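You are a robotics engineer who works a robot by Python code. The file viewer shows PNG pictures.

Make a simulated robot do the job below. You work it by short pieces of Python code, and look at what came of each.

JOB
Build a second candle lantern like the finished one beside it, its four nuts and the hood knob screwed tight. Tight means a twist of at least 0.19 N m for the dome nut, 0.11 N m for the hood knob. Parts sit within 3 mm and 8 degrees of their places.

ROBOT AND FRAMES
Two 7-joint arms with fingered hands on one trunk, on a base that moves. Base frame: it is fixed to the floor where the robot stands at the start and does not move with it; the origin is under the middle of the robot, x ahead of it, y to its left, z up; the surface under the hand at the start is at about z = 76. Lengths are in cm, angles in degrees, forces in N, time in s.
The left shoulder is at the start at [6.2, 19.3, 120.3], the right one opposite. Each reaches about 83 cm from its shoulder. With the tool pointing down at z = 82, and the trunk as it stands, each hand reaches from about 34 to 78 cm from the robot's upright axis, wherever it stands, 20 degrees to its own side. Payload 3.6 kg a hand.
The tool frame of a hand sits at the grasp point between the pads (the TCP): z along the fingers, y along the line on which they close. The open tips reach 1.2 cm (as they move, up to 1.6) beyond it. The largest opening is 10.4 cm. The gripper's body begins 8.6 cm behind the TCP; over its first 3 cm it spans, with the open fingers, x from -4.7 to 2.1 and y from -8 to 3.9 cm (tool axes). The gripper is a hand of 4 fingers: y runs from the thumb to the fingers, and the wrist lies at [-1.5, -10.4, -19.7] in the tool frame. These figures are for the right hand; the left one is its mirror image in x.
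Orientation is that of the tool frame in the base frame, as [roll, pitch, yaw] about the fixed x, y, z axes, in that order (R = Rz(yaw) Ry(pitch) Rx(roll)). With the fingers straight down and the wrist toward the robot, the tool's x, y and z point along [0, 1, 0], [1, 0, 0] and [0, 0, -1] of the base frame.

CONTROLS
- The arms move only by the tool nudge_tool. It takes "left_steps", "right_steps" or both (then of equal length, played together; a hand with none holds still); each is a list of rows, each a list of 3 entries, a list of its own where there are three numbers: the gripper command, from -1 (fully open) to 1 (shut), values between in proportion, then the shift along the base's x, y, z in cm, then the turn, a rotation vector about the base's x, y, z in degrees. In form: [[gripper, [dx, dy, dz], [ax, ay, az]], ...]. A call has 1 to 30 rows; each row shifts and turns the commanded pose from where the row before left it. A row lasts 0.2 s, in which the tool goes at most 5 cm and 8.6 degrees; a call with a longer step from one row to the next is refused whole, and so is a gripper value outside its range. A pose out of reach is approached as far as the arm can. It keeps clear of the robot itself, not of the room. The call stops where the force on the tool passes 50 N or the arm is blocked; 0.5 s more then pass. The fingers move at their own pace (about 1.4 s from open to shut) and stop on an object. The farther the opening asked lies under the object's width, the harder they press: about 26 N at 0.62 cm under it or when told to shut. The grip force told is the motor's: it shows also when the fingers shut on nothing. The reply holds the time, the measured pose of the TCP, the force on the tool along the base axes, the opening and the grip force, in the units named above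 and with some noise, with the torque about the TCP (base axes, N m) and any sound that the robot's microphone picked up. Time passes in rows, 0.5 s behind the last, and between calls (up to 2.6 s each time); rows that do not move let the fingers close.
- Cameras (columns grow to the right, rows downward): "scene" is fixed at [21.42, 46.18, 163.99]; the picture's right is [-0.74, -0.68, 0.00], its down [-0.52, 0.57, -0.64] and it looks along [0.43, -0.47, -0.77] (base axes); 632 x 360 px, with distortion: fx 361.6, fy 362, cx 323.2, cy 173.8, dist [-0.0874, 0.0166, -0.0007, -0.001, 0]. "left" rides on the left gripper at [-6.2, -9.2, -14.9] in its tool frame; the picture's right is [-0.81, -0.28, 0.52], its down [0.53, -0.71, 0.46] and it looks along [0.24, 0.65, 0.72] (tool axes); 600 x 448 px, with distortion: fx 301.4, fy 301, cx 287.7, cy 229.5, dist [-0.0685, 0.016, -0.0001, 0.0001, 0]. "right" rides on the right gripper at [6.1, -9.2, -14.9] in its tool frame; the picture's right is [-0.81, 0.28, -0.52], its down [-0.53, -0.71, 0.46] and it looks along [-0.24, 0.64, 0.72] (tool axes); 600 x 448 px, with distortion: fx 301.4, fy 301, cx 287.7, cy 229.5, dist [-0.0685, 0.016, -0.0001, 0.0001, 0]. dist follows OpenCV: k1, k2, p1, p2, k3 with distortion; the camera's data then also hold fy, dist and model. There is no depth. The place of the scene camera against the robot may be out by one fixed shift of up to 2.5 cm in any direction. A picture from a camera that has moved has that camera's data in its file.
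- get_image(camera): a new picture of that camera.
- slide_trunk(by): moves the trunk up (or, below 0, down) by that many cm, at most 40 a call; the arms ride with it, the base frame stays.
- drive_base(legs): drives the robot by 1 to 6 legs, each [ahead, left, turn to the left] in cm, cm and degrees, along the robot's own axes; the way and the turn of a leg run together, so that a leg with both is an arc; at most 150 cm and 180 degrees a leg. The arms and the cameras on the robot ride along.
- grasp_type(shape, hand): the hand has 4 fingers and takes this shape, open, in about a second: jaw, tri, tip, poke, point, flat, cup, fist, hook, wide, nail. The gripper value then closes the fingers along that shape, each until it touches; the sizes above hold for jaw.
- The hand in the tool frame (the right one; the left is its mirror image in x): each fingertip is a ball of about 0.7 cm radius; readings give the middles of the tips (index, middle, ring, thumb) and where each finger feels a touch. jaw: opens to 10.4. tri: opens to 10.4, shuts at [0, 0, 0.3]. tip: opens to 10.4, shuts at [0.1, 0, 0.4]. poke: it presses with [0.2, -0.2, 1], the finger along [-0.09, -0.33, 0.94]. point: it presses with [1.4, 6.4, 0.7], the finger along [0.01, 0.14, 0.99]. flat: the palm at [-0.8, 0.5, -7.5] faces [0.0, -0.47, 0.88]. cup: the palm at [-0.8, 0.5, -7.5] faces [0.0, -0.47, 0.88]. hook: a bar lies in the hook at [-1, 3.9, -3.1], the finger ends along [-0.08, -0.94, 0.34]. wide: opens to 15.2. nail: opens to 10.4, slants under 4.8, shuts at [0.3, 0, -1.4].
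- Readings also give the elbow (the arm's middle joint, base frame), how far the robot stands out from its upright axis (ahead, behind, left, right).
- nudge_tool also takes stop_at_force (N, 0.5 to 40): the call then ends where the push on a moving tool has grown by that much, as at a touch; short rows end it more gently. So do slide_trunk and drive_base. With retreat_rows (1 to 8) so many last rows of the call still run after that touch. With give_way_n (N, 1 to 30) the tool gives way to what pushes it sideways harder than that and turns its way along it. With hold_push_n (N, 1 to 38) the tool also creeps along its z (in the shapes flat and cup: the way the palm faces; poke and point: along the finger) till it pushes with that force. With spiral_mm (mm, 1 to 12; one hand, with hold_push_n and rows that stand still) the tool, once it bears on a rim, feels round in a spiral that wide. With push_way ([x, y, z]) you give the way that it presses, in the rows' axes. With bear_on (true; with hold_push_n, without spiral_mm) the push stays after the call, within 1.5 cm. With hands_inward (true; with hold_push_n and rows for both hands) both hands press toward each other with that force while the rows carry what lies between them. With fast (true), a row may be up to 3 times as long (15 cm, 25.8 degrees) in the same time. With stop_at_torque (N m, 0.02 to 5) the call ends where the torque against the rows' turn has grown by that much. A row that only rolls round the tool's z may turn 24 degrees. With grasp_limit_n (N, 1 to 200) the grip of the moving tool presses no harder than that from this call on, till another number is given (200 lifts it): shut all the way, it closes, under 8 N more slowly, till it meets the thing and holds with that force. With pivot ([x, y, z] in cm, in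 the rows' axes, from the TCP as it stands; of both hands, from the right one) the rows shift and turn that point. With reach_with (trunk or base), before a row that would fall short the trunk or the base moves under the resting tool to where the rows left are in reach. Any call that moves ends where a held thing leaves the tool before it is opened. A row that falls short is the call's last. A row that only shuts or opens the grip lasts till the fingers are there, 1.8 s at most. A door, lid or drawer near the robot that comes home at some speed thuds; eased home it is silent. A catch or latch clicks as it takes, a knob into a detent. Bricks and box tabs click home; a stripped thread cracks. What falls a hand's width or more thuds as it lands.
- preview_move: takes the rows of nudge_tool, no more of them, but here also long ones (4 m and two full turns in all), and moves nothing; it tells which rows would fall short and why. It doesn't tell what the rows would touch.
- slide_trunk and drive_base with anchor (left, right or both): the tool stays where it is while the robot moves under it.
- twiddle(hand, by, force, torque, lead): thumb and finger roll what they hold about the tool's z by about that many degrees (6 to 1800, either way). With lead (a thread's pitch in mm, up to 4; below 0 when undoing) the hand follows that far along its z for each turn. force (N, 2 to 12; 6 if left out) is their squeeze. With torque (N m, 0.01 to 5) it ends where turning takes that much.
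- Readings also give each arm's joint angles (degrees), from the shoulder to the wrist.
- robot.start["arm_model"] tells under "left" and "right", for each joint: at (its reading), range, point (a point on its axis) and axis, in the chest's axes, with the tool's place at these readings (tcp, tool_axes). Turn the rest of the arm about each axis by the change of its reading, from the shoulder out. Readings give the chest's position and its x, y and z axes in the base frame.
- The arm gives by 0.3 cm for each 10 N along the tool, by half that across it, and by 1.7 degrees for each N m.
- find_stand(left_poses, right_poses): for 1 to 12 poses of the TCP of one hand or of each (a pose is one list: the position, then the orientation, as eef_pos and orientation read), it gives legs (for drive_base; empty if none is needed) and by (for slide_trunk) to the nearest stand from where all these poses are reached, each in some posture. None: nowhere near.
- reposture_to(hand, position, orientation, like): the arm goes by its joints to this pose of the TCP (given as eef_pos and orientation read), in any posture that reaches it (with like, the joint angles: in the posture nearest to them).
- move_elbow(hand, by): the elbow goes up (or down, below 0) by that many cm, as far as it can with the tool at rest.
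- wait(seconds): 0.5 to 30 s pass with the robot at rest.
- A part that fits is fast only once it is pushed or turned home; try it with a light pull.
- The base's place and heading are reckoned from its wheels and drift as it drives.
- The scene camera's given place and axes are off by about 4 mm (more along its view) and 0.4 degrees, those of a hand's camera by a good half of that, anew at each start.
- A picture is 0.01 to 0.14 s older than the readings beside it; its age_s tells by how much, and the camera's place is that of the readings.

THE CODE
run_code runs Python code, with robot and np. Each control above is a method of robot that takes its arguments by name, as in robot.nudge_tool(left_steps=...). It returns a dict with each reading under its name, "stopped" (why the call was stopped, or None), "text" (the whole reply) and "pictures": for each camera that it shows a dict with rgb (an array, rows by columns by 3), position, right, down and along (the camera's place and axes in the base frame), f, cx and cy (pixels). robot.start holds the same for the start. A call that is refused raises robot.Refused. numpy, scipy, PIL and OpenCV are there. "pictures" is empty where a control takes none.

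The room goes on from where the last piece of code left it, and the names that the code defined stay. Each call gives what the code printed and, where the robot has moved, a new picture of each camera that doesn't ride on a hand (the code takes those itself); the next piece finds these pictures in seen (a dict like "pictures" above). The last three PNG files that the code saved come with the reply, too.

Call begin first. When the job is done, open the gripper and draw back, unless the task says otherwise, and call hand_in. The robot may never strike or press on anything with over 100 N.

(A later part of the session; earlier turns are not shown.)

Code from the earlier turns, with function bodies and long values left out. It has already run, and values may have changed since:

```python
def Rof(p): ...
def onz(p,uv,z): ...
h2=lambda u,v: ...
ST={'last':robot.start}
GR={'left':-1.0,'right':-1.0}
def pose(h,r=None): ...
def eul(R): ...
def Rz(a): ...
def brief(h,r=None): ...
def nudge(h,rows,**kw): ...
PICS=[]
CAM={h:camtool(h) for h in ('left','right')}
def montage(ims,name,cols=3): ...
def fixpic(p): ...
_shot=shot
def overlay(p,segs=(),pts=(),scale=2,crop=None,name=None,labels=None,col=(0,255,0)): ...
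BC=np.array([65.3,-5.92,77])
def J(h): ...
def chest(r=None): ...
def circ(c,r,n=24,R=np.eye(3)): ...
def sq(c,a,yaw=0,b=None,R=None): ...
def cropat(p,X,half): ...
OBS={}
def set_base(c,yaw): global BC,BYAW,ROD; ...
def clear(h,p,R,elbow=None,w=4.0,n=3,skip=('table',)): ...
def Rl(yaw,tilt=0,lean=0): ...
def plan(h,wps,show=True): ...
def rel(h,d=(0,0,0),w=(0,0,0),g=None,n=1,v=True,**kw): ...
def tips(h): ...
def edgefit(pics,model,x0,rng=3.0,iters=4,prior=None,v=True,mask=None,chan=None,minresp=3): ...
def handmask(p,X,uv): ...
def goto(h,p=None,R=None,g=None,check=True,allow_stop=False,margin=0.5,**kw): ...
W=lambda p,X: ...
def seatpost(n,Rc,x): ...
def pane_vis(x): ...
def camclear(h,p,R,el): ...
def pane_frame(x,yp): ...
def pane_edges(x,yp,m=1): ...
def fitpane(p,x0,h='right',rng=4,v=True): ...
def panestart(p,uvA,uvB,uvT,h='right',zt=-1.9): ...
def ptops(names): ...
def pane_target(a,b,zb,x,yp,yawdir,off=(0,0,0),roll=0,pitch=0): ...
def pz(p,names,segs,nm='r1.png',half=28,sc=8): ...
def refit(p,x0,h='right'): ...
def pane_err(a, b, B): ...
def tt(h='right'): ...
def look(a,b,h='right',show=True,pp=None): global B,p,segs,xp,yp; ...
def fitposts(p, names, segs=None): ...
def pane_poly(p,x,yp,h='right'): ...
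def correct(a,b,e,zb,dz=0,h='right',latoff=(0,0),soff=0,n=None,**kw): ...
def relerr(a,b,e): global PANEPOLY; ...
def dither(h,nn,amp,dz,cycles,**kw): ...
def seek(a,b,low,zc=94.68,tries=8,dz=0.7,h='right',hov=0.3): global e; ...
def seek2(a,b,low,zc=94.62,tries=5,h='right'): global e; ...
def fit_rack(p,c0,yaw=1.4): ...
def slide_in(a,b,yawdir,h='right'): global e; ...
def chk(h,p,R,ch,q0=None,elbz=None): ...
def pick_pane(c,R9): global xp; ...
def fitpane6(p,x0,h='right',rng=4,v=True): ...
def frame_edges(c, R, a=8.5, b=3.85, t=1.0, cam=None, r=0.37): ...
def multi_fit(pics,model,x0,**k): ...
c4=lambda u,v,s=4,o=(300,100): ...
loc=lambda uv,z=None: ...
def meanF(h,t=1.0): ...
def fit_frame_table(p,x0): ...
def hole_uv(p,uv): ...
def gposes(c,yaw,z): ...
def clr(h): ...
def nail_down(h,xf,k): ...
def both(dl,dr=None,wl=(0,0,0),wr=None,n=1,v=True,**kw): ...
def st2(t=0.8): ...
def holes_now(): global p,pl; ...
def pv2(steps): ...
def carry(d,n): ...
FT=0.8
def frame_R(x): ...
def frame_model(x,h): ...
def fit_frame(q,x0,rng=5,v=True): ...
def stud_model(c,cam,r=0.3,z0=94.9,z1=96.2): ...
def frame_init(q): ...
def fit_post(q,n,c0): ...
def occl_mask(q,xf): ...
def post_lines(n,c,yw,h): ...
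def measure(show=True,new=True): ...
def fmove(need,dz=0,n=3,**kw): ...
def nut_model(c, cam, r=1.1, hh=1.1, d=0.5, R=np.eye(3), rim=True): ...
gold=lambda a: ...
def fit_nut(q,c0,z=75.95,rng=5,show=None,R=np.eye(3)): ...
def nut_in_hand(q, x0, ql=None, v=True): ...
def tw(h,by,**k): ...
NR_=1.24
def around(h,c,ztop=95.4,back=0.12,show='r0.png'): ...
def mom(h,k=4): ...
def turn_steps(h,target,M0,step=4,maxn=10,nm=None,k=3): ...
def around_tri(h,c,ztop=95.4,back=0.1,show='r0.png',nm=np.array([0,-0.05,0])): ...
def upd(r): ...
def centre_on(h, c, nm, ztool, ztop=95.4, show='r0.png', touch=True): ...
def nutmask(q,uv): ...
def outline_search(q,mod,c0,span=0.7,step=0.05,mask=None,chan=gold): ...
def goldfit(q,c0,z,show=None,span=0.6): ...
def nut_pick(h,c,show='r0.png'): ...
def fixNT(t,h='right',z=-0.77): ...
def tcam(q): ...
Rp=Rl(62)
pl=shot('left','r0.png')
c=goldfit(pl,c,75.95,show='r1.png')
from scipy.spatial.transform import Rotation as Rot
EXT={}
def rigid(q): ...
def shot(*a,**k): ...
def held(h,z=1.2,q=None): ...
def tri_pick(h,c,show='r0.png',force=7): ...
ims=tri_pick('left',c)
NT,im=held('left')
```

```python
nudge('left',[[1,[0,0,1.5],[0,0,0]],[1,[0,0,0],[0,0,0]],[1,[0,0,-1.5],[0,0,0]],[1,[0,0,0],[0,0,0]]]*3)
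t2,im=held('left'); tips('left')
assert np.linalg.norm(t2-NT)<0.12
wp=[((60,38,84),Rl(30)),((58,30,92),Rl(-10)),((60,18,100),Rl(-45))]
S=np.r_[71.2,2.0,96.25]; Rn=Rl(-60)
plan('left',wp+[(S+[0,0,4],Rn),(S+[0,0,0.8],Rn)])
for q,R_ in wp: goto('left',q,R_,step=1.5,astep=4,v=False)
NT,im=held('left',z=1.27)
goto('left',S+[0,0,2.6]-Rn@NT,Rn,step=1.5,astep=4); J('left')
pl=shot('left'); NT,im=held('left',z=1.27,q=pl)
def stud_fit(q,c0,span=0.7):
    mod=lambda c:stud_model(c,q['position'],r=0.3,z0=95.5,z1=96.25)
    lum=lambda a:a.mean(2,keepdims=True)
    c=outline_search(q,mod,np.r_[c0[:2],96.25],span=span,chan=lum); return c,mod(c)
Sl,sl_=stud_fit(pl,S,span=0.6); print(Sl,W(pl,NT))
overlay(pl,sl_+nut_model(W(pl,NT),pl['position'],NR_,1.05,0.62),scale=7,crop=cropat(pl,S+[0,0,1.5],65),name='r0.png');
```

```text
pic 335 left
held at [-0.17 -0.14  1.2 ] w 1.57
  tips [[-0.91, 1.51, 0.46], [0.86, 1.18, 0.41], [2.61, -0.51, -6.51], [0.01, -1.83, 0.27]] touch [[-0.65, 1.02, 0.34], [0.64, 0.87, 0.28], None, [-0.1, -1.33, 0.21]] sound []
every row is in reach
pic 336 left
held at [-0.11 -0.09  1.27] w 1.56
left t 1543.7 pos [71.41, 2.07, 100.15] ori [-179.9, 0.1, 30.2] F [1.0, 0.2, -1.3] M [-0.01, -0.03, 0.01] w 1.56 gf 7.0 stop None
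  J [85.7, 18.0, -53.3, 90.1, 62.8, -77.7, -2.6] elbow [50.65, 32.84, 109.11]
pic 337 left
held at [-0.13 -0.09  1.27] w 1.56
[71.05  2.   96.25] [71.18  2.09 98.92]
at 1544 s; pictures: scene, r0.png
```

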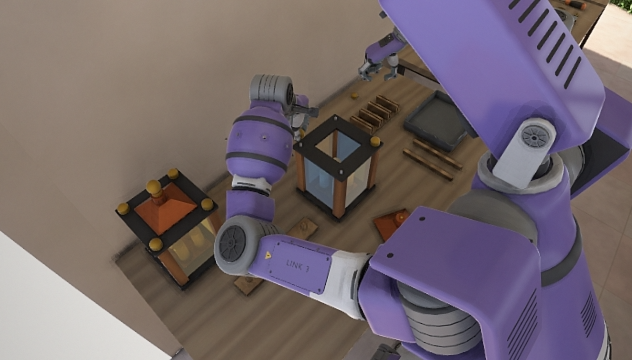

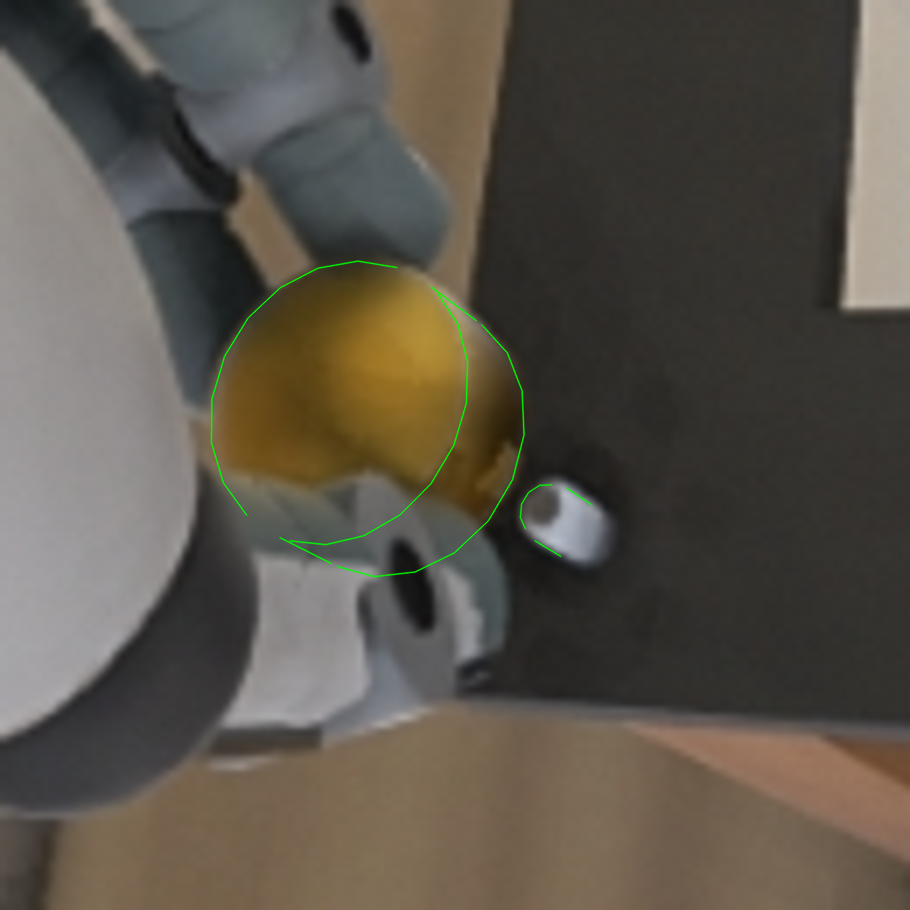

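```python
def nut_down(h,Sx,q,NT):
    d=Sx-W(q,NT); d[2]=96.75-W(q,NT)[2]
    rel(h,d,n=5,v=False,stop_at_force=3.5)
    q=shot(h); print('over',W(q,NT))
    r=rel(h,(0,0,-1.4),n=11,stop_at_force=3); tips(h)
    q=shot(h); print('stop at',W(q,NT)); return q
pl=nut_down('left',Sl,pl,NT)
t2,im=held('left',z=1.27,q=pl)
overlay(pl,[circ(np.r_[Sl[:2],95.4],1.24)],scale=7,crop=cropat(pl,S+[0,0,0.5],65),name='r0.png');
```

```text
pic 338 left
over [71.03  2.04 96.78]
left t 1548.8 pos [71.37, 2.08, 96.97] ori [-179.9, 0.1, 30.2] F [3.4, -1.4, -1.8] M [-0.06, -0.05, 0.01] w 1.41 gf 6.6 stop stopped in row 11 (left hand): the force on the tool changed by as much as was asked; the commanded pose now lies on the row's line, as far along as the tool got
  tips [[-0.71, 1.51, 0.37], [0.86, 1.18, 0.41], [2.61, -0.51, -6.51], [0.06, -1.77, 0.39]] touch [[-0.61, 1.07, 0.4], [0.6, 0.85, 0.43], None, [-0.05, -1.31, 0.25]] sound []
pic 339 left
stop at [71.12  2.08 95.68]
held at [-0.16 -0.04  1.27] w 1.41
at 1549 s; pictures: scene, r0.png
```

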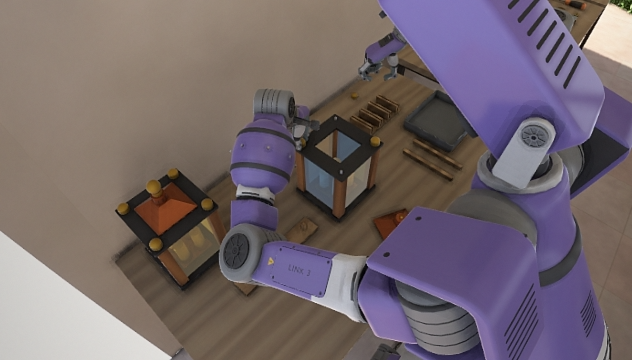

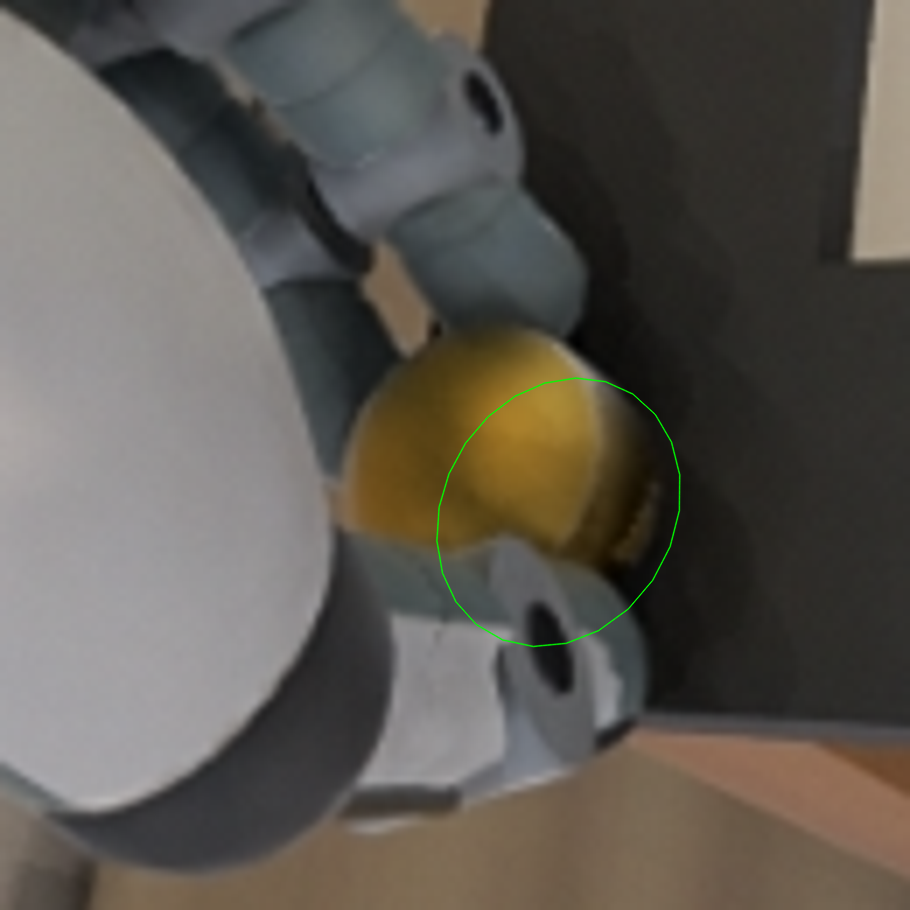

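```python
def to_nail(h,c,Rn,znut=95.7):
    rel(h,g=0.3,n=1,v=False); rel(h,(0,0,3.5),n=3,v=False,stop_at_force=5)
    upd(robot.grasp_type(shape='nail',hand=h)); GR[h]=-1; rel(h,g=0.36,n=1,v=False)
    m=1 if h=='right' else -1
    goto(h,np.r_[c[:2],97.6]-Rn@[0.25*m,-0.06,0],Rn,margin=None,v=False)
def centre_nail(h,c,znut,zt=95.02,show='r0.png',tol=0.1):
    m=1 if h=='right' else -1; nm=np.array([0.25*m,-0.06,0])
    for it in range(6):
        q=shot(h); c=goldfit(q,c,znut,show=show); t=q['tR'].T@(c-q['tp']); print('nut in tool',t,'z',round(q['tp'][2],2))
        d=q['tR']@((t-nm)*[1,1,0]); dz=zt-q['tp'][2]; d[2]=0
        if (np.linalg.norm(d)<tol and abs(dz)<0.12) or it==5: break
        if dz<-1.2: dz+=0.6
        r=rel(h,d*(0.8 if it>1 else 1)+[0,0,dz],n=max(2,int(abs(dz)/0.4)),v=False,stop_at_force=3.5)
    brief(h); return c
Rn=Rl(-35)
to_nail('left',Sl,Rn)
c=centre_nail('left',Sl,95.7); J('left')
```

```text
pic 340 left
nut in tool [-0.12 -0.01  2.  ] z 97.7
pic 341 left
nut in tool [-0.14  0.03 -0.13] z 95.57
pic 342 left
nut in tool [-0.29 -0.09 -0.71] z 94.99
left t 1562.1 pos [71.37, 2.12, 95.01] ori [-179.9, 0.0, 54.9] F [-0.5, 0.0, -0.2] M [0.02, -0.03, 0.04] w 3.37 gf 0.1 stop None
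  J [78.4, 17.3, -56.8, 96.4, 40.3, -78.3, 26.0] elbow [48.87, 32.55, 105.82]
at 1562 s; pictures: scene, r0.png
```

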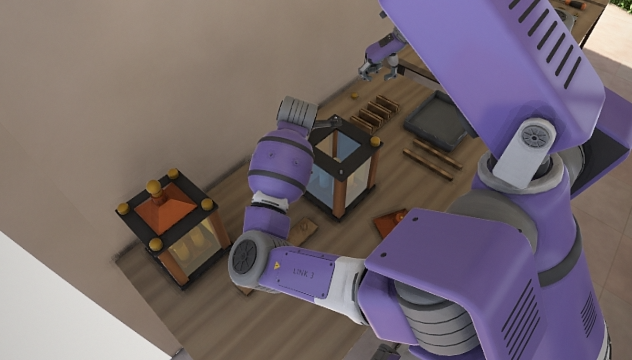

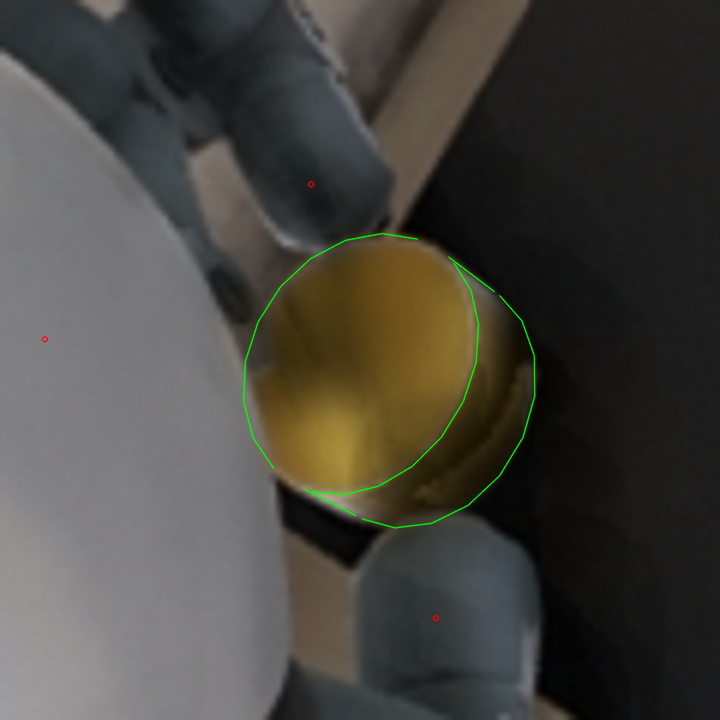

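```python
q0=PICS[-1]
r=tw('left',900,force=6,torque=0.07,lead=0.3)
pl=shot('left')
montage([overlay(q,[sq(np.r_[BC[:2],95.4],8.5,BYAW)],scale=6,crop=(230,200,350,330)) for q in (q0,pl)],'r0.png',cols=2)
```

```text
['time_s: 1619.6', 'stops so far: 1, the hardest at 62 N', 'fingers rolled: 897.0', 'strokes: 28']
left t 1619.6 pos [71.35, 2.12, 94.98] ori [-179.9, 0.0, 54.9] F [0.2, 0.8, 0.0] M [-0.02, 0.01, -0.04] w 2.77 gf 0.1 stop None
  tips [[-0.27, 2.26, -1.29], [0.9, -0.35, -5.12], [2.51, -0.65, -5.8], [-0.17, -2.16, -1.58]] touch None sound []
pic 343 left
at 1620 s; pictures: scene, r0.png
```

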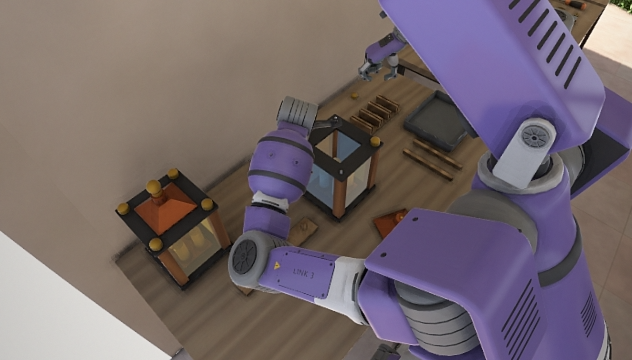

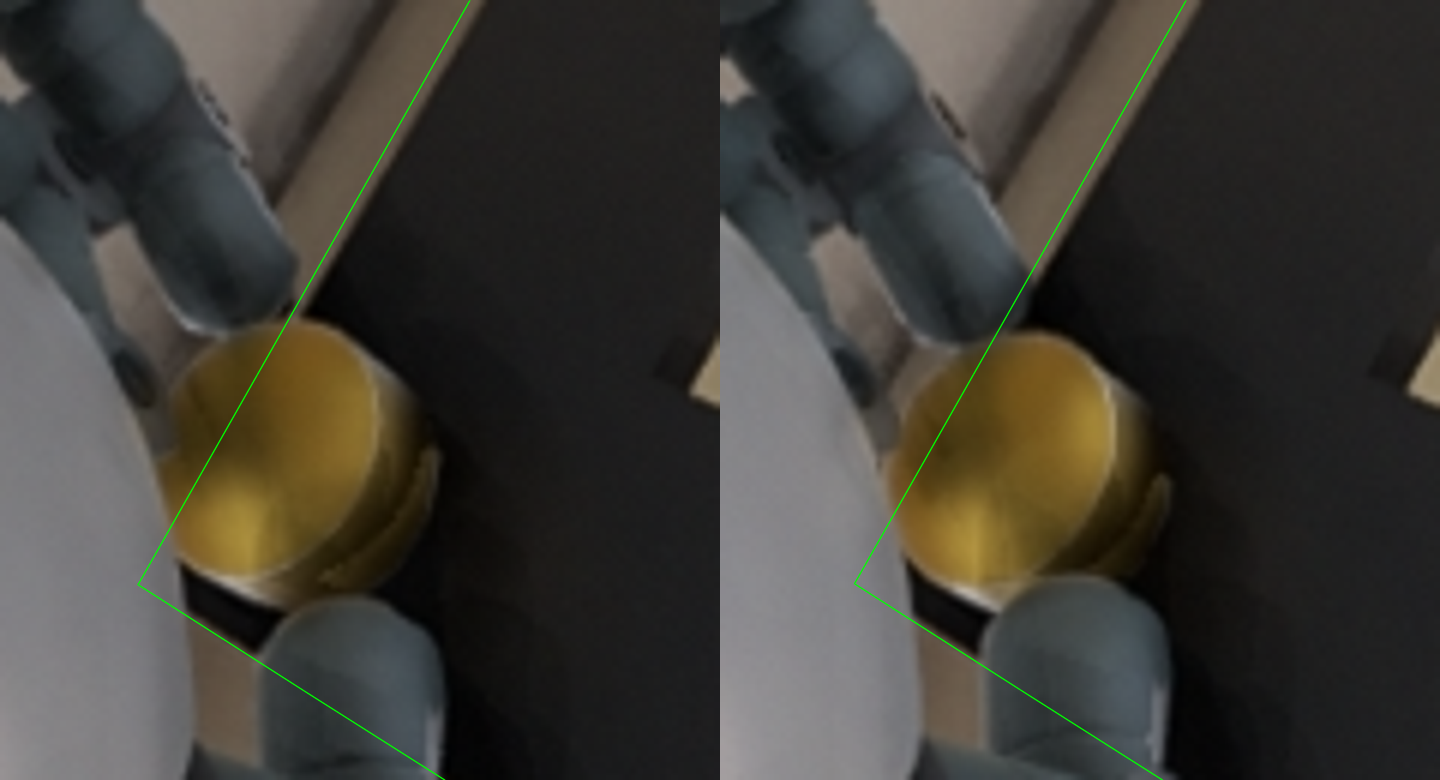

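```python
r=tw('left',400,force=6,torque=0.07,lead=0.01)
q1=pl; pl=shot('left')
montage([overlay(q,[sq(np.r_[BC[:2],95.4],8.5,BYAW)],scale=6,crop=(230,200,350,330)) for q in (q1,pl)],'r0.png',cols=2)
```

```text
['time_s: 1637.0', 'stops so far: 1, the hardest at 62 N', 'fingers rolled: 216.0', 'strokes: 7', 'stopped: the twist at the wrist rose to the torque asked for']
left t 1637.0 pos [71.35, 2.11, 94.99] ori [-179.9, -0.2, 55.0] F [-0.1, -0.8, 0.4] M [0.0, -0.02, 0.04] w 2.5 gf 0.0 stop the twist at the wrist rose to the torque asked for
  tips [[-0.96, 2.0, -1.33], [0.9, -0.4, -5.09], [2.53, -0.65, -5.87], [0.36, -1.99, -1.54]] touch None sound []
pic 344 left
at 1638 s; pictures: scene, r0.png
```

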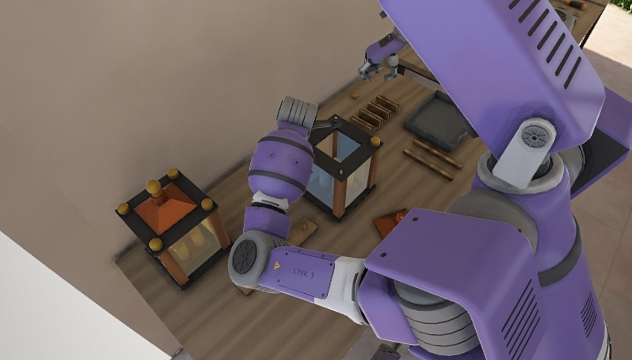

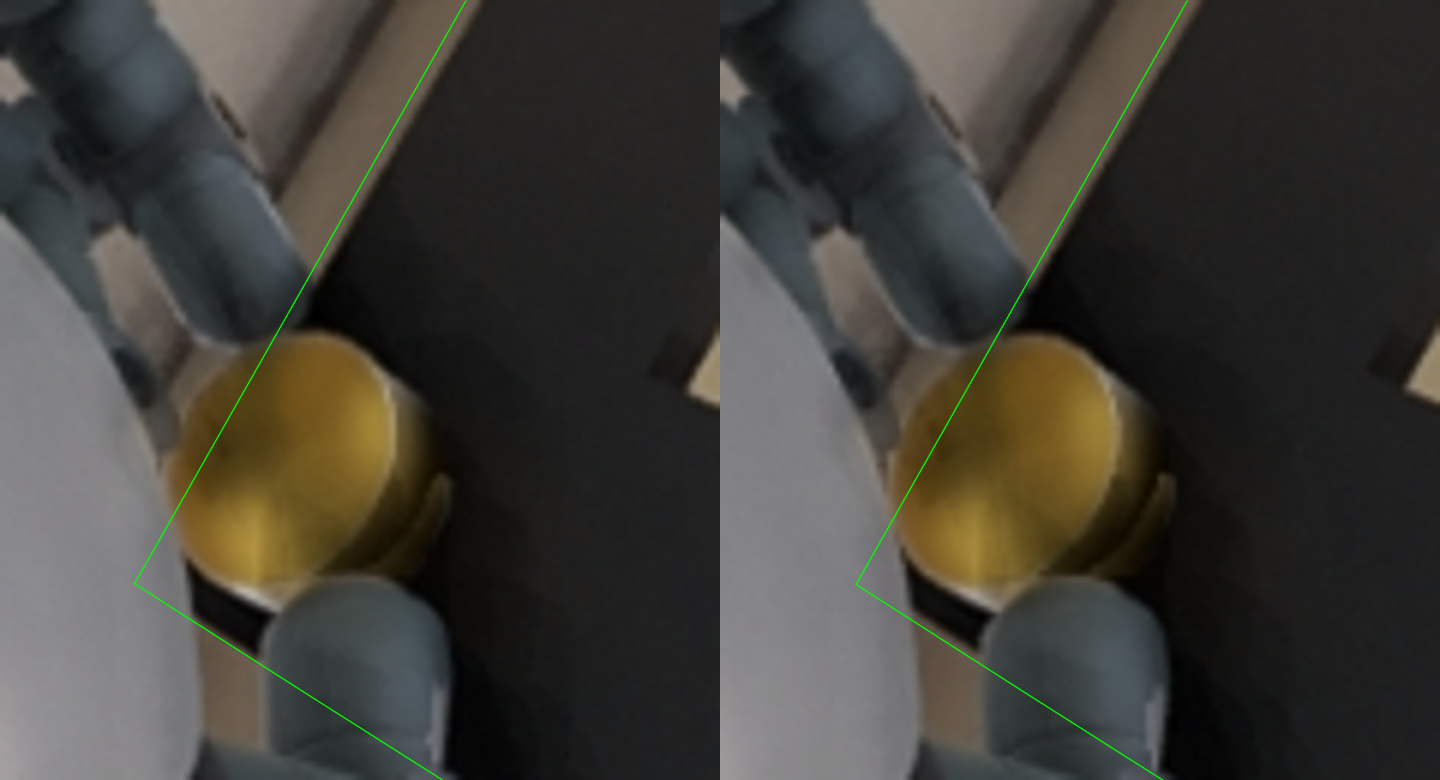

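```python
def turn_steps(h,target,step=4,maxn=10,nm=None,k=3,wmin=1.3):
    m=1 if h=='right' else -1; nm=np.array([0.27*m,-0.06,-1.1]) if nm is None else nm
    out=[]
    for i in range(maxn):
        piv=pose(h)[1]@nm
        r=rel(h,(0,0,0),(0,0,-step),n=1,v=False,pivot=piv.tolist())
        F,M=mom(h,k); Mn=M-np.cross(piv/100,F)
        t=ST['last'][h+'_fingertips']
        print(i,'yaw %.1f'%(eul(pose(h)[1])[2]),'F',F,'Mz %.3f'%Mn[2],'w',ST['last'][h+'_gripper_width'],'tips',t[0],t[3])
        out.append(Mn[2])
        if Mn[2]>target or r['stopped'] or np.linalg.norm(F)>7.5 or ST['last'][h+'_gripper_width']<wmin: break
    return out
rel('left',g=0.36,n=1,v=False)
c=centre_nail('left',c,95.4,zt=94.9)
print(mom('left',3))
rel('left',g=1,n=1,grasp_limit_n=24,v=False); rel('left',n=2); tips('left')
o=turn_steps('left',0.27,maxn=12)
rel('left',g=0.36,n=1)
```

```text
pic 345 left
nut in tool [-0.29 -0.11 -0.42] z 94.98
left t 1638.6 pos [71.34, 2.11, 94.99] ori [-180.0, -0.2, 54.9] F [-0.7, -0.1, 0.0] M [0.01, 0.02, -0.01] w 3.25 gf 0.1 stop None
(array([ 0.  ,  0.14, -0.02]), array([-0.  ,  0.01,  0.01]))
left t 1642.1 pos [71.37, 2.24, 95.08] ori [-180.0, 0.0, 55.0] F [1.6, 1.8, 1.3] M [0.0, 0.0, -0.03] w 1.78 gf 23.8 stop None
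  tips [[-0.29, 1.63, -1.22], [0.93, -0.34, -5.65], [2.42, -0.54, -6.5], [-0.29, -1.77, -1.45]] touch [[0.02, 1.19, -0.89], None, None, [-0.41, -1.28, -1.37]] sound []
0 yaw 51.1 F [1.56 1.98 0.88] Mz 0.018 w 1.77 tips [-0.29, 1.63, -1.22] [-0.25, -1.81, -1.53]
1 yaw 47.1 F [2.83 1.96 0.11] Mz 0.113 w 1.73 tips [-0.42, 1.61, -1.31] [-0.16, -1.78, -1.55]
2 yaw 43.0 F [-0.77  0.35  0.16] Mz 0.079 w 1.7 tips [-0.45, 1.68, -1.29] [-0.16, -1.78, -1.55]
3 yaw 39.1 F [0.03 0.03 0.1 ] Mz 0.120 w 1.67 tips [-0.43, 1.64, -1.37] [-0.35, -1.83, -1.46]
4 yaw 35.0 F [-0.03  2.92  0.42] Mz 0.127 w 1.66 tips [-0.43, 1.64, -1.37] [-0.35, -1.83, -1.46]
5 yaw 31.0 F [-1.32  2.36  0.01] Mz 0.068 w 1.64 tips [-0.4, 1.58, -1.22] [-0.43, -1.84, -1.42]
6 yaw 27.4 F [-2.02  2.65  0.44] Mz 0.132 w 1.66 tips [-0.4, 1.58, -1.22] [-0.43, -1.84, -1.42]
7 yaw 23.1 F [-2.11  2.31  0.02] Mz 0.154 w 1.66 tips [-0.4, 1.58, -1.22] [-0.43, -1.84, -1.42]
8 yaw 19.3 F [-1.14  2.68 -0.23] Mz 0.135 w 1.66 tips [-0.4, 1.58, -1.22] [-0.43, -1.84, -1.42]
9 yaw 15.0 F [-1.72  3.87 -0.02] Mz 0.161 w 1.66 tips [-0.6, 1.52, -1.26] [-0.35, -1.82, -1.5]
10 yaw 11.2 F [-1.05  3.8  -0.01] Mz 0.151 w 1.65 tips [-0.6, 1.52, -1.26] [-0.35, -1.82, -1.5]
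11 yaw 7.2 F [1.85 2.19 0.02] Mz 0.110 w 1.65 tips [-0.6, 1.52, -1.26] [-0.45, -1.74, -1.46]
left t 1668.4 pos [71.36, 1.75, 94.96] ori [179.9, -0.2, 7.0] F [-0.5, -0.5, -1.2] M [-0.01, -0.02, 0.01] w 3.46 gf 0.0 stop None
at 1668 s; pictures: scene, r0.png
```

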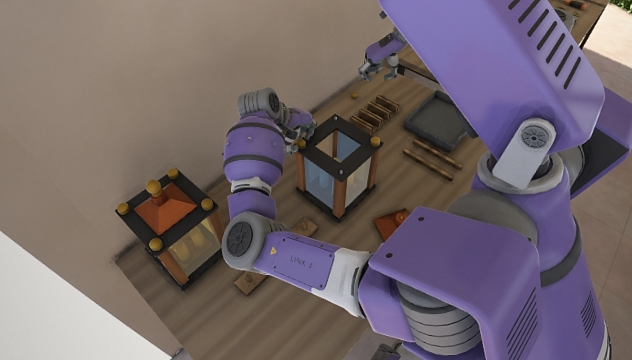

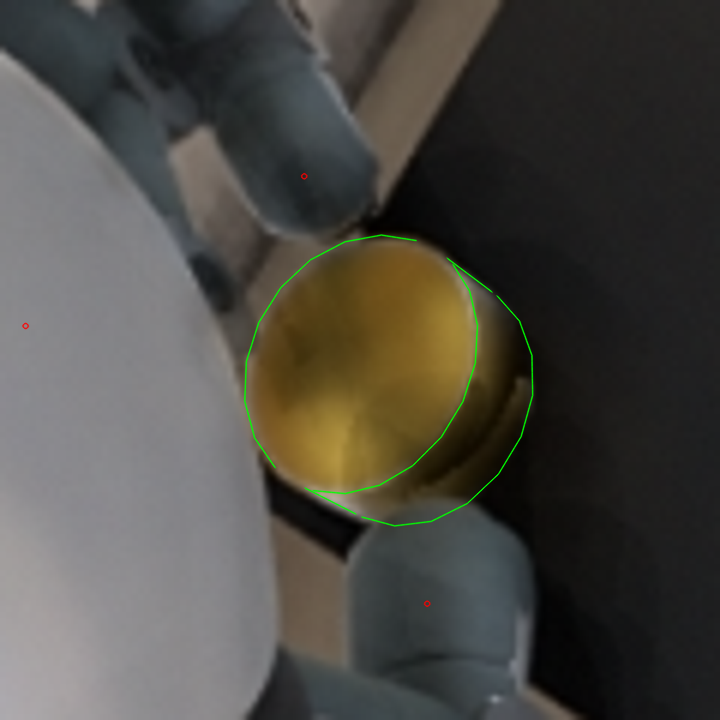

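```python
def tighten_pass(h,c,yaw0,target,maxn=9,step=6,zt=94.95):
    m=1 if h=='right' else -1; Rn=Rl(yaw0)
    rel(h,g=0.36,n=1,v=False); rel(h,(0,0,0.5),n=1,v=False)
    p0=pose(h)[0]; goto(h,np.r_[c[:2],p0[2]]-Rn@[0.25*m,-0.06,0],Rn,margin=None,v=False,astep=6,stop_at_force=5)
    c=centre_nail(h,c,95.4,zt=zt)
    rel(h,g=1,n=1,grasp_limit_n=24,v=False); rel(h,n=2,v=False)
    o=turn_steps(h,target,step=step,maxn=maxn)
    rel(h,g=0.36,n=1,v=False)
    return c,o
c,o=tighten_pass('left',c,-30,0.27,maxn=10)
```

```text
pic 346 left
nut in tool [-0.31 -0.05  0.07] z 95.47
pic 347 left
nut in tool [-0.25 -0.03 -0.51] z 94.89
left t 1674.0 pos [71.08, 2.15, 94.82] ori [179.9, 0.1, 59.9] F [0.0, 0.3, 0.3] M [0.03, 0.02, 0.04] w 3.41 gf 0.1 stop None
0 yaw 53.9 F [-2.08 -1.31  1.86] Mz -0.078 w 1.72 tips [-0.71, 1.65, -1.34] [-0.36, -1.74, -1.54]
1 yaw 47.9 F [ 0.09 -0.01  2.66] Mz -0.000 w 1.71 tips [-0.58, 1.65, -1.28] [-0.63, -1.71, -1.58]
2 yaw 41.8 F [ 0.53 -1.7   0.49] Mz -0.035 w 1.72 tips [-0.3, 1.58, -1.28] [-0.68, -1.65, -1.5]
3 yaw 36.1 F [-1.48 -2.25  0.09] Mz 0.133 w 1.7 tips [-0.3, 1.58, -1.28] [-0.8, -1.7, -1.47]
4 yaw 30.2 F [-4.84 -2.82  1.69] Mz 0.195 w 1.71 tips [-0.41, 1.57, -1.41] [-0.5, -1.82, -1.48]
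5 yaw 24.2 F [-4.14 -2.44  2.33] Mz 0.240 w 1.71 tips [-0.41, 1.57, -1.41] [-0.4, -1.75, -1.44]
6 yaw 18.3 F [-6.27 -1.07  2.16] Mz 0.244 w 1.72 tips [-0.41, 1.57, -1.41] [-0.48, -1.8, -1.58]
7 yaw 11.7 F [-15.95   0.04   1.45] Mz 0.081 w 1.71 tips [-0.28, 1.48, -1.47] [-0.12, -1.65, -1.5]
at 1696 s; pictures: scene, r0.png
```

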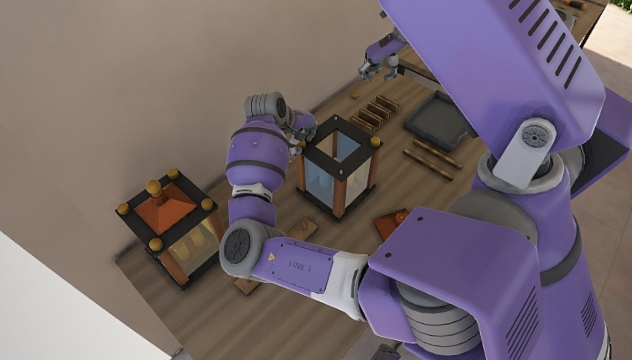

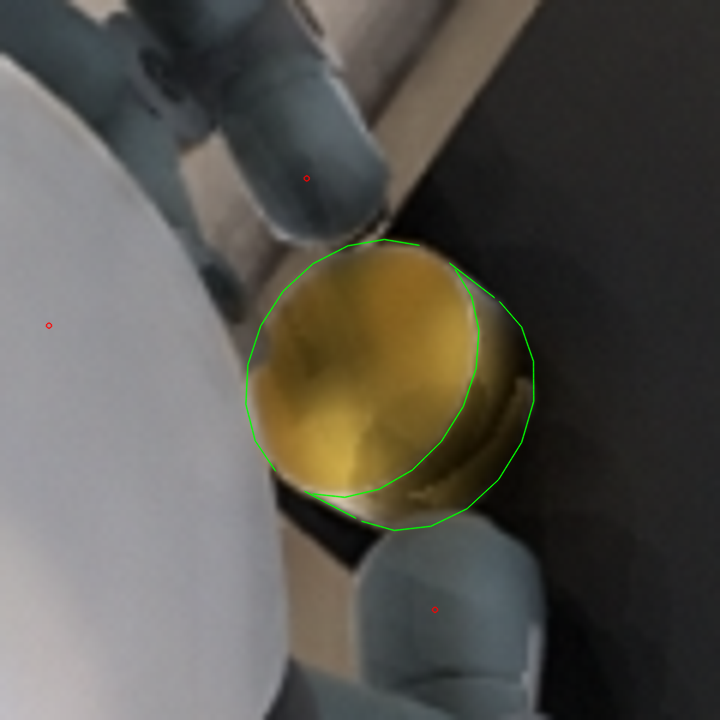

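```python
rel('left',(0,0,4),n=3,v=False,stop_at_force=5)
goto('left',(68,9,103),Rl(-70))
pl=shot('left')
def top_edges(x,cam):
    c=np.r_[x[:2],95.4]; R=Rz(x[2]); cl_=R.T@(cam-c); out=[]
    for k in range(4):
        Q_=Rz(90*k); cq=Q_.T@cl_; g=lambda X:c+np.array(X,float)@Q_.T@R.T
        out.append(g([[8.5,-5,-FT],[8.5,5,-FT]]) if cq[0]>8.5 else g([[8.5,-5,0],[8.5,5,0]]))
        if not HOODON: out.append(g([[4.5,-3.7,-FT],[4.5,3.7,-FT]]) if cq[0]<4.5 else g([[4.5,-3.7,0],[4.5,3.7,0]]))
    return out
HOODON=False
def fit_top(q,name='r0.png'):
    x=np.r_[BC[:2],BYAW]
    for rg in (9,4,2): x=edgefit([q],lambda x:top_edges(x,q['position']),x,rng=rg,iters=4,prior=[1,1,3],mask=handmask,v=(rg==2),minresp=6)
    if name: overlay(q,top_edges(x,q['position']),name=name)
    return x
x=fit_top(pl)
```

```text
left t 1699.5 pos [67.94, 8.96, 103.21] ori [179.9, -0.4, 20.1] F [0.4, -0.1, -1.7] M [-0.01, 0.02, 0.05] w 3.34 gf 0.1 stop None
pic 348 left
fit [64.394 -4.861  0.312] n [207] med res 0.12
at 1700 s; pictures: scene, r0.png
```

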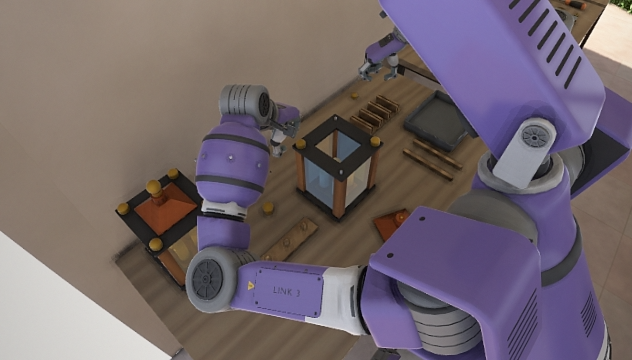

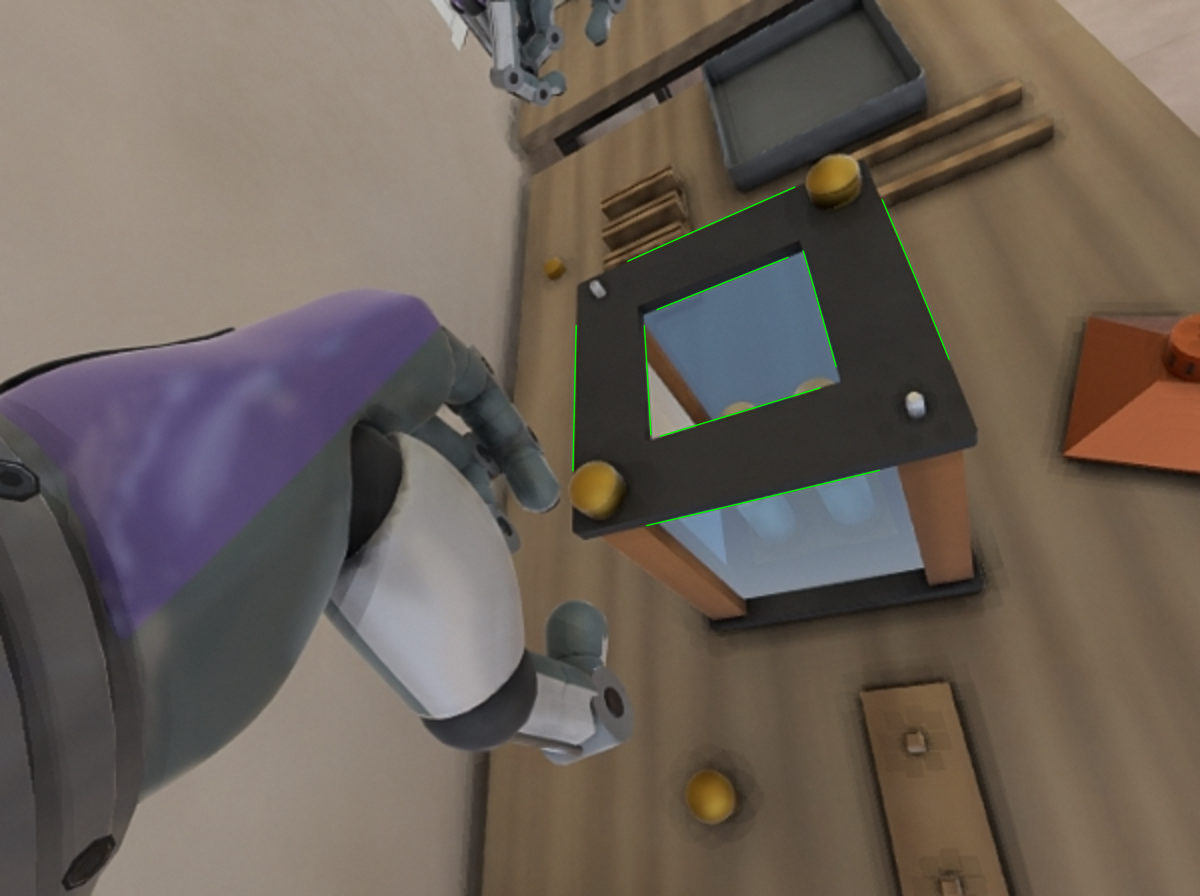

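```python
set_base(x[:2],x[2])
c=np.r_[ROD['FL'][:2],95.4]; Rn=Rl(-35)
goto('left',np.r_[c[:2],98.0]-Rn@[-0.25,-0.06,0],Rn,margin=None,v=False)
c=centre_nail('left',c,95.4,zt=95.08)
r=tw('left',60,force=12,torque=0.28,lead=0.01)
```

```text
pic 349 left
nut in tool [-0.45 -0.11  2.44] z 97.84
pic 350 left
nut in tool [-0.22 -0.03  0.26] z 95.66
pic 351 left
nut in tool [-0.26 -0.1  -0.33] z 95.07
left t 1705.6 pos [71.25, 2.12, 95.06] ori [179.8, 0.3, 55.1] F [-0.2, 0.3, 0.5] M [0.03, 0.0, -0.01] w 3.34 gf 0.1 stop None
['time_s: 1766.9', 'stops so far: 1, the hardest at 62 N', 'fingers rolled: 58.0', 'strokes: 8', 'stopped: the twist at the wrist rose to the torque asked for']
left t 1766.9 pos [70.96, 1.37, 96.06] ori [-179.9, 0.2, 75.1] F [0.2, -0.3, -0.4] M [0.0, 0.03, 0.01] w 4.21 gf 0.0 stop the twist at the wrist rose to the torque asked for
  tips [[-0.08, 2.83, -1.42], [0.9, -0.43, -4.67], [2.46, -0.67, -5.5], [-0.08, -2.87, -1.51]] touch None sound []
at 1767 s; pictures: scene, r0.png
```

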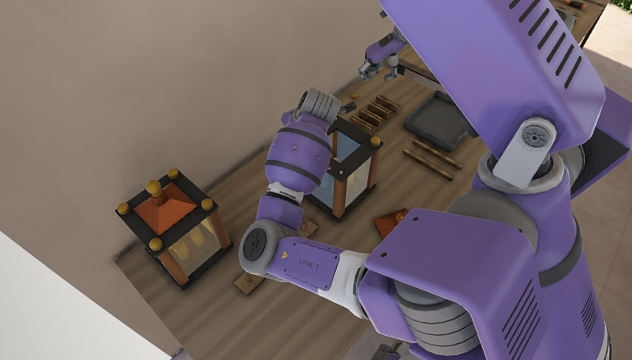

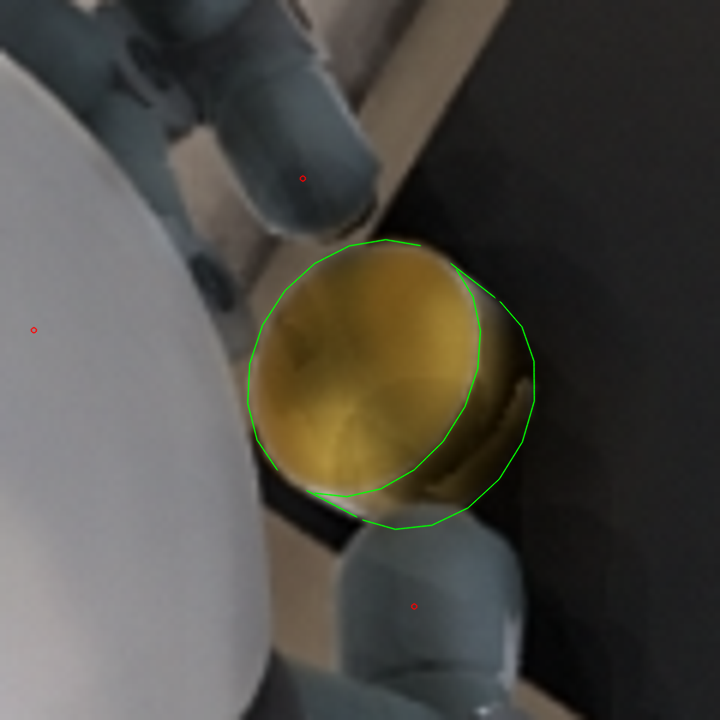

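```python
def tight_check(h,c,yaw0,target=0.28,zt=95.05,arc=40,zn=95.4,limit=24,nmz=-1.1):
    m=1 if h=='right' else -1; Rn=Rl(yaw0)
    rel(h,g=0.36,n=1,v=False)
    p0=pose(h)[0]
    if p0[2]<zt+0.4: rel(h,(0,0,zt+0.5-p0[2]),n=1,v=False)
    p0=pose(h)[0]; goto(h,np.r_[c[:2],p0[2]]-Rn@[0.25*m,-0.06,0],Rn,margin=None,v=False,astep=6,stop_at_force=5)
    c=centre_nail(h,c,zn,zt=zt)
    if pose(h)[0][2]<zt-0.07: rel(h,(0,0,zt-pose(h)[0][2]),n=1,v=False)
    rel(h,g=1,n=1,grasp_limit_n=limit,v=False); rel(h,n=2,v=False)
    nm=np.array([0.27*m,-0.06,nmz]); done=0; best=0
    F,M=mom(h,2); Mz=(M-np.cross(pose(h)[1]@nm/100,F))[2]; print('grip F',F,'Mz %.3f'%Mz,'z',pose(h)[0][2])
    while done<arc:
        piv=pose(h)[1]@nm; y0=eul(pose(h)[1])[2]
        d=np.clip(F*0.025,-0.12,0.12)*(np.abs(F)>1.2)
        r=rel(h,d,(0,0,-10),n=4,v=False,pivot=piv.tolist(),stop_at_torque=float(max(0.05,target+0.02-Mz)))
        M1=np.array(r[h+'_moment']); F,M=mom(h,3); Mz=(M-np.cross(piv/100,F))[2]
        y1=eul(pose(h)[1])[2]; done+=max(2,(y0-y1+180)%360-180)
        print('turned %.0f'%done,'F',F,'Mz %.3f (first %.2f)'%(Mz,M1[2]),'w',ST['last'][h+'_gripper_width'],'z',pose(h)[0][2],'STOP' if r['stopped'] else '')
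        if F[2]<1.0: best=max(best,Mz)
        if (Mz>target-0.03 and F[2]<1.0) or np.linalg.norm(F)>7.5 or ST['last'][h+'_gripper_width']<1.3: break
    rel(h,g=0.36,n=1,v=False)
    return c,best
c,b=tight_check('left',c,-35)
```

```text
pic 352 left
nut in tool [-0.32 -0.13  0.83] z 96.24
pic 353 left
nut in tool [-0.33 -0.09 -0.46] z 94.94
left t 1771.6 pos [71.31, 2.09, 94.89] ori [179.7, -0.3, 55.1] F [0.5, 0.4, -1.0] M [-0.01, 0.02, 0.0] w 3.33 gf 0.1 stop None
grip F [ 1.55 -0.08  2.38] Mz -0.023 z 95.17
turned 10 F [3.79 1.66 2.83] Mz 0.126 (first 0.10) w 1.82 z 95.22 
turned 20 F [ 0.74 -1.24  3.21] Mz 0.146 (first 0.14) w 1.78 z 95.43 
turned 29 F [ 0.46 -0.27  2.9 ] Mz 0.255 (first 0.28) w 1.77 z 95.44 
turned 40 F [-15.16   4.14   3.87] Mz -0.053 (first 0.10) w 1.34 z 95.45
at 1788 s; pictures: scene, r0.png
```

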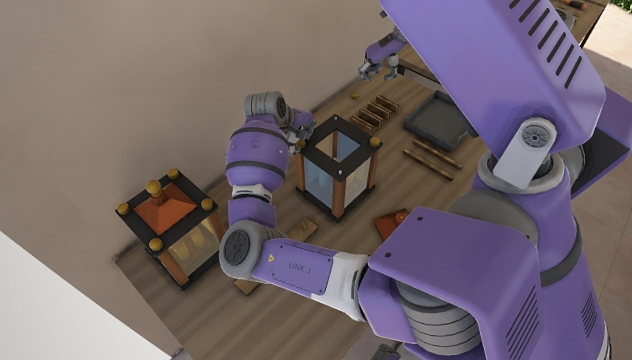

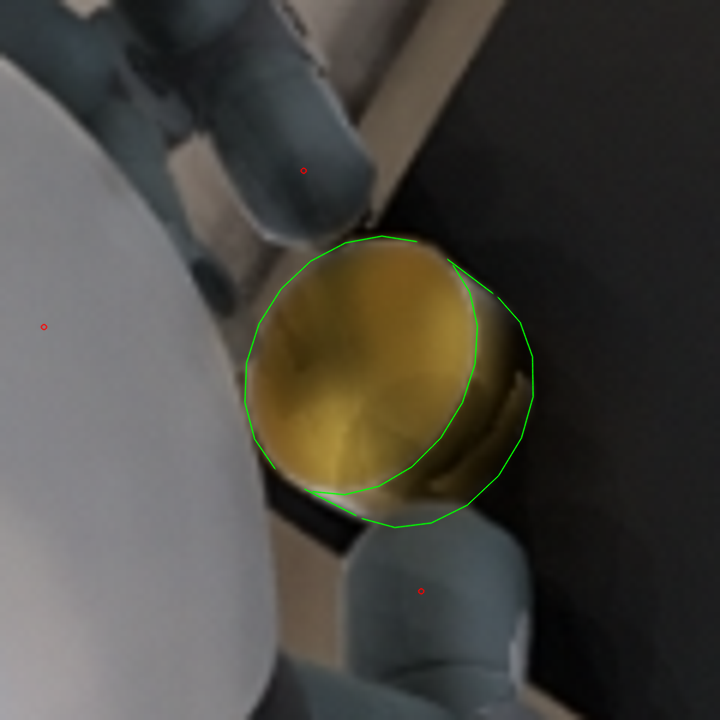

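```python
rel('left',(0,0,4),n=3,v=False,stop_at_force=5)
goto('left',(68,9,103),Rl(-70))
pl=shot('left'); x=fit_top(pl); set_base(x[:2],x[2])
goto('left',(52,40,104),Rl(-50))
cp,cR=chest()
for bx,by,dz in ((3,-28,0),(3,-28,-4),(3,-22,-4)):
    ch=(cp+[bx,by,dz],cR); print(bx,by,dz); q=None
    for p_,R_ in [((88.2,-42.5,85),Rl(0)),((88.2,-42.5,77.2),Rl(0)),((88.2,-42.5,77.2),Rl(-30)),((88.2,-42.5,77.2),Rl(30)),((80,-25,77.2),Rl(45)),((71.2,-11.6,97),Rl(60)),((57.6,1.9,97),Rl(60))]:
        q=chk('right',p_,R_,ch,q)
print(OBS['wall'])
```

```text
left t 1792.1 pos [68.03, 9.23, 103.1] ori [-179.9, -0.1, 19.7] F [0.0, -0.5, 0.9] M [-0.02, 0.02, 0.0] w 3.36 gf 0.0 stop None
pic 354 left
fit [64.483 -4.807 -0.441] n [211] med res 0.1
left t 1795.5 pos [51.75, 39.9, 104.05] ori [179.9, 0.1, 40.4] F [-0.5, 0.1, -0.2] M [0.05, -0.01, -0.01] w 3.36 gf 0.2 stop None
3 -28 0
   [ 88. -42.  85.] [ 100   31 -102   60   61  -39   48] err 0.0 0.0 el [ 53. -55. 115.] cam (-5.6, 7.1)
   [ 88. -42.  77.] [  91   24 -102   44   63  -29   43] err 0.0 0.0 el [ 53. -51. 111.] cam (-5.1, 7.5)
   [ 88. -42.  77.] [  92   16 -104   40   49  -47   81] err 0.0 0.0 el [ 54. -47. 111.] cam (-8.0, 4.3)
   [ 88. -42.  77.] [ 84  15 -62  16  91 -39 -48] err 0.02 0.0 el [ 54. -46. 109.] cam (1.2, 9.0)
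   [ 80. -25.  77.] [ 75  20 -69  61  62 -42 -10] err 0.0 0.0 el [ 50. -49. 104.] cam (-0.9, 9.0)
   [ 71. -12.  97.] [ 90  16 -69  91  61 -67   9] err 0.0 0.0 el [ 55. -47. 111.] cam (-0.6, 9.0)
   [58.  2. 97.] [ 87  -4 -77  98  44 -77  35] err 0.0 0.0 el [ 54. -36. 109.] cam (-3.4, 8.4)
3 -28 -4
   [ 88. -42.  85.] [ 105   34 -103   65   63  -42   48] err 0.0 0.0 el [ 53. -56. 114.] cam (-5.6, 7.1)
   [ 88. -42.  77.] [  96   28 -104   54   61  -34   48] err 0.0 0.0 el [ 53. -53. 110.] cam (-5.5, 7.2)
   [ 88. -42.  77.] [  97   21 -105   50   50  -53   84] err 0.0 0.0 el [ 55. -50. 109.] cam (-8.2, 3.7)
   [ 88. -42.  77.] [ 86  25 -73  38  88 -40 -28] err 0.0 0.0 el [ 52. -52. 106.] cam (0.5, 9.0)
   [ 80. -25.  77.] [ 82  24 -78  68  65 -42  -1] err 0.0 0.0 el [ 52. -51. 104.] cam (-1.4, 8.9)
   [ 71. -12.  97.] [100  17 -76  92  70 -64  13] err 0.0 0.0 el [ 56. -48. 112.] cam (-1.2, 9.0)
   [58.  2. 97.] [ 99  -3 -81  99  54 -74  41] err 0.0 0.0 el [ 56. -36. 111.] cam (-4.3, 8.0)
3 -22 -4
   [ 88. -42.  85.] [ 107   38 -108   62   72  -37   39] err 0.0 0.0 el [ 52. -52. 115.] cam (-4.8, 7.6)
   [ 88. -42.  77.] [  98   32 -108   50   73  -28   36] err 0.0 0.0 el [ 53. -49. 110.] cam (-4.6, 7.8)
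   [ 88. -42.  77.] [  99   26 -110   50   55  -47   80] err 0.0 0.0 el [ 54. -46. 110.] cam (-7.9, 4.5)
   [ 88. -42.  77.] [ 86  25 -68  26  97 -43 -46] err 0.01 0.0 el [ 53. -46. 106.] cam (1.9, 8.9)
   [ 80. -25.  77.] [ 80  31 -74  70  70 -42 -10] err 0.0 0.0 el [ 50. -49. 104.] cam (-0.7, 9.0)
   [ 71. -12.  97.] [ 97  27 -73  98  72 -65   9] err 0.0 0.0 el [ 54. -47. 111.] cam (-0.6, 9.0)
   [58.  2. 97.] [ 96   7 -78 111  54 -77  40] err 0.0 0.0 el [ 56. -36. 110.] cam (-4.0, 8.1)
(array([  92.5, -200. ,    0. ]), array([120, 200, 300]))
at 1796 s; pictures: scene, r0.png
```

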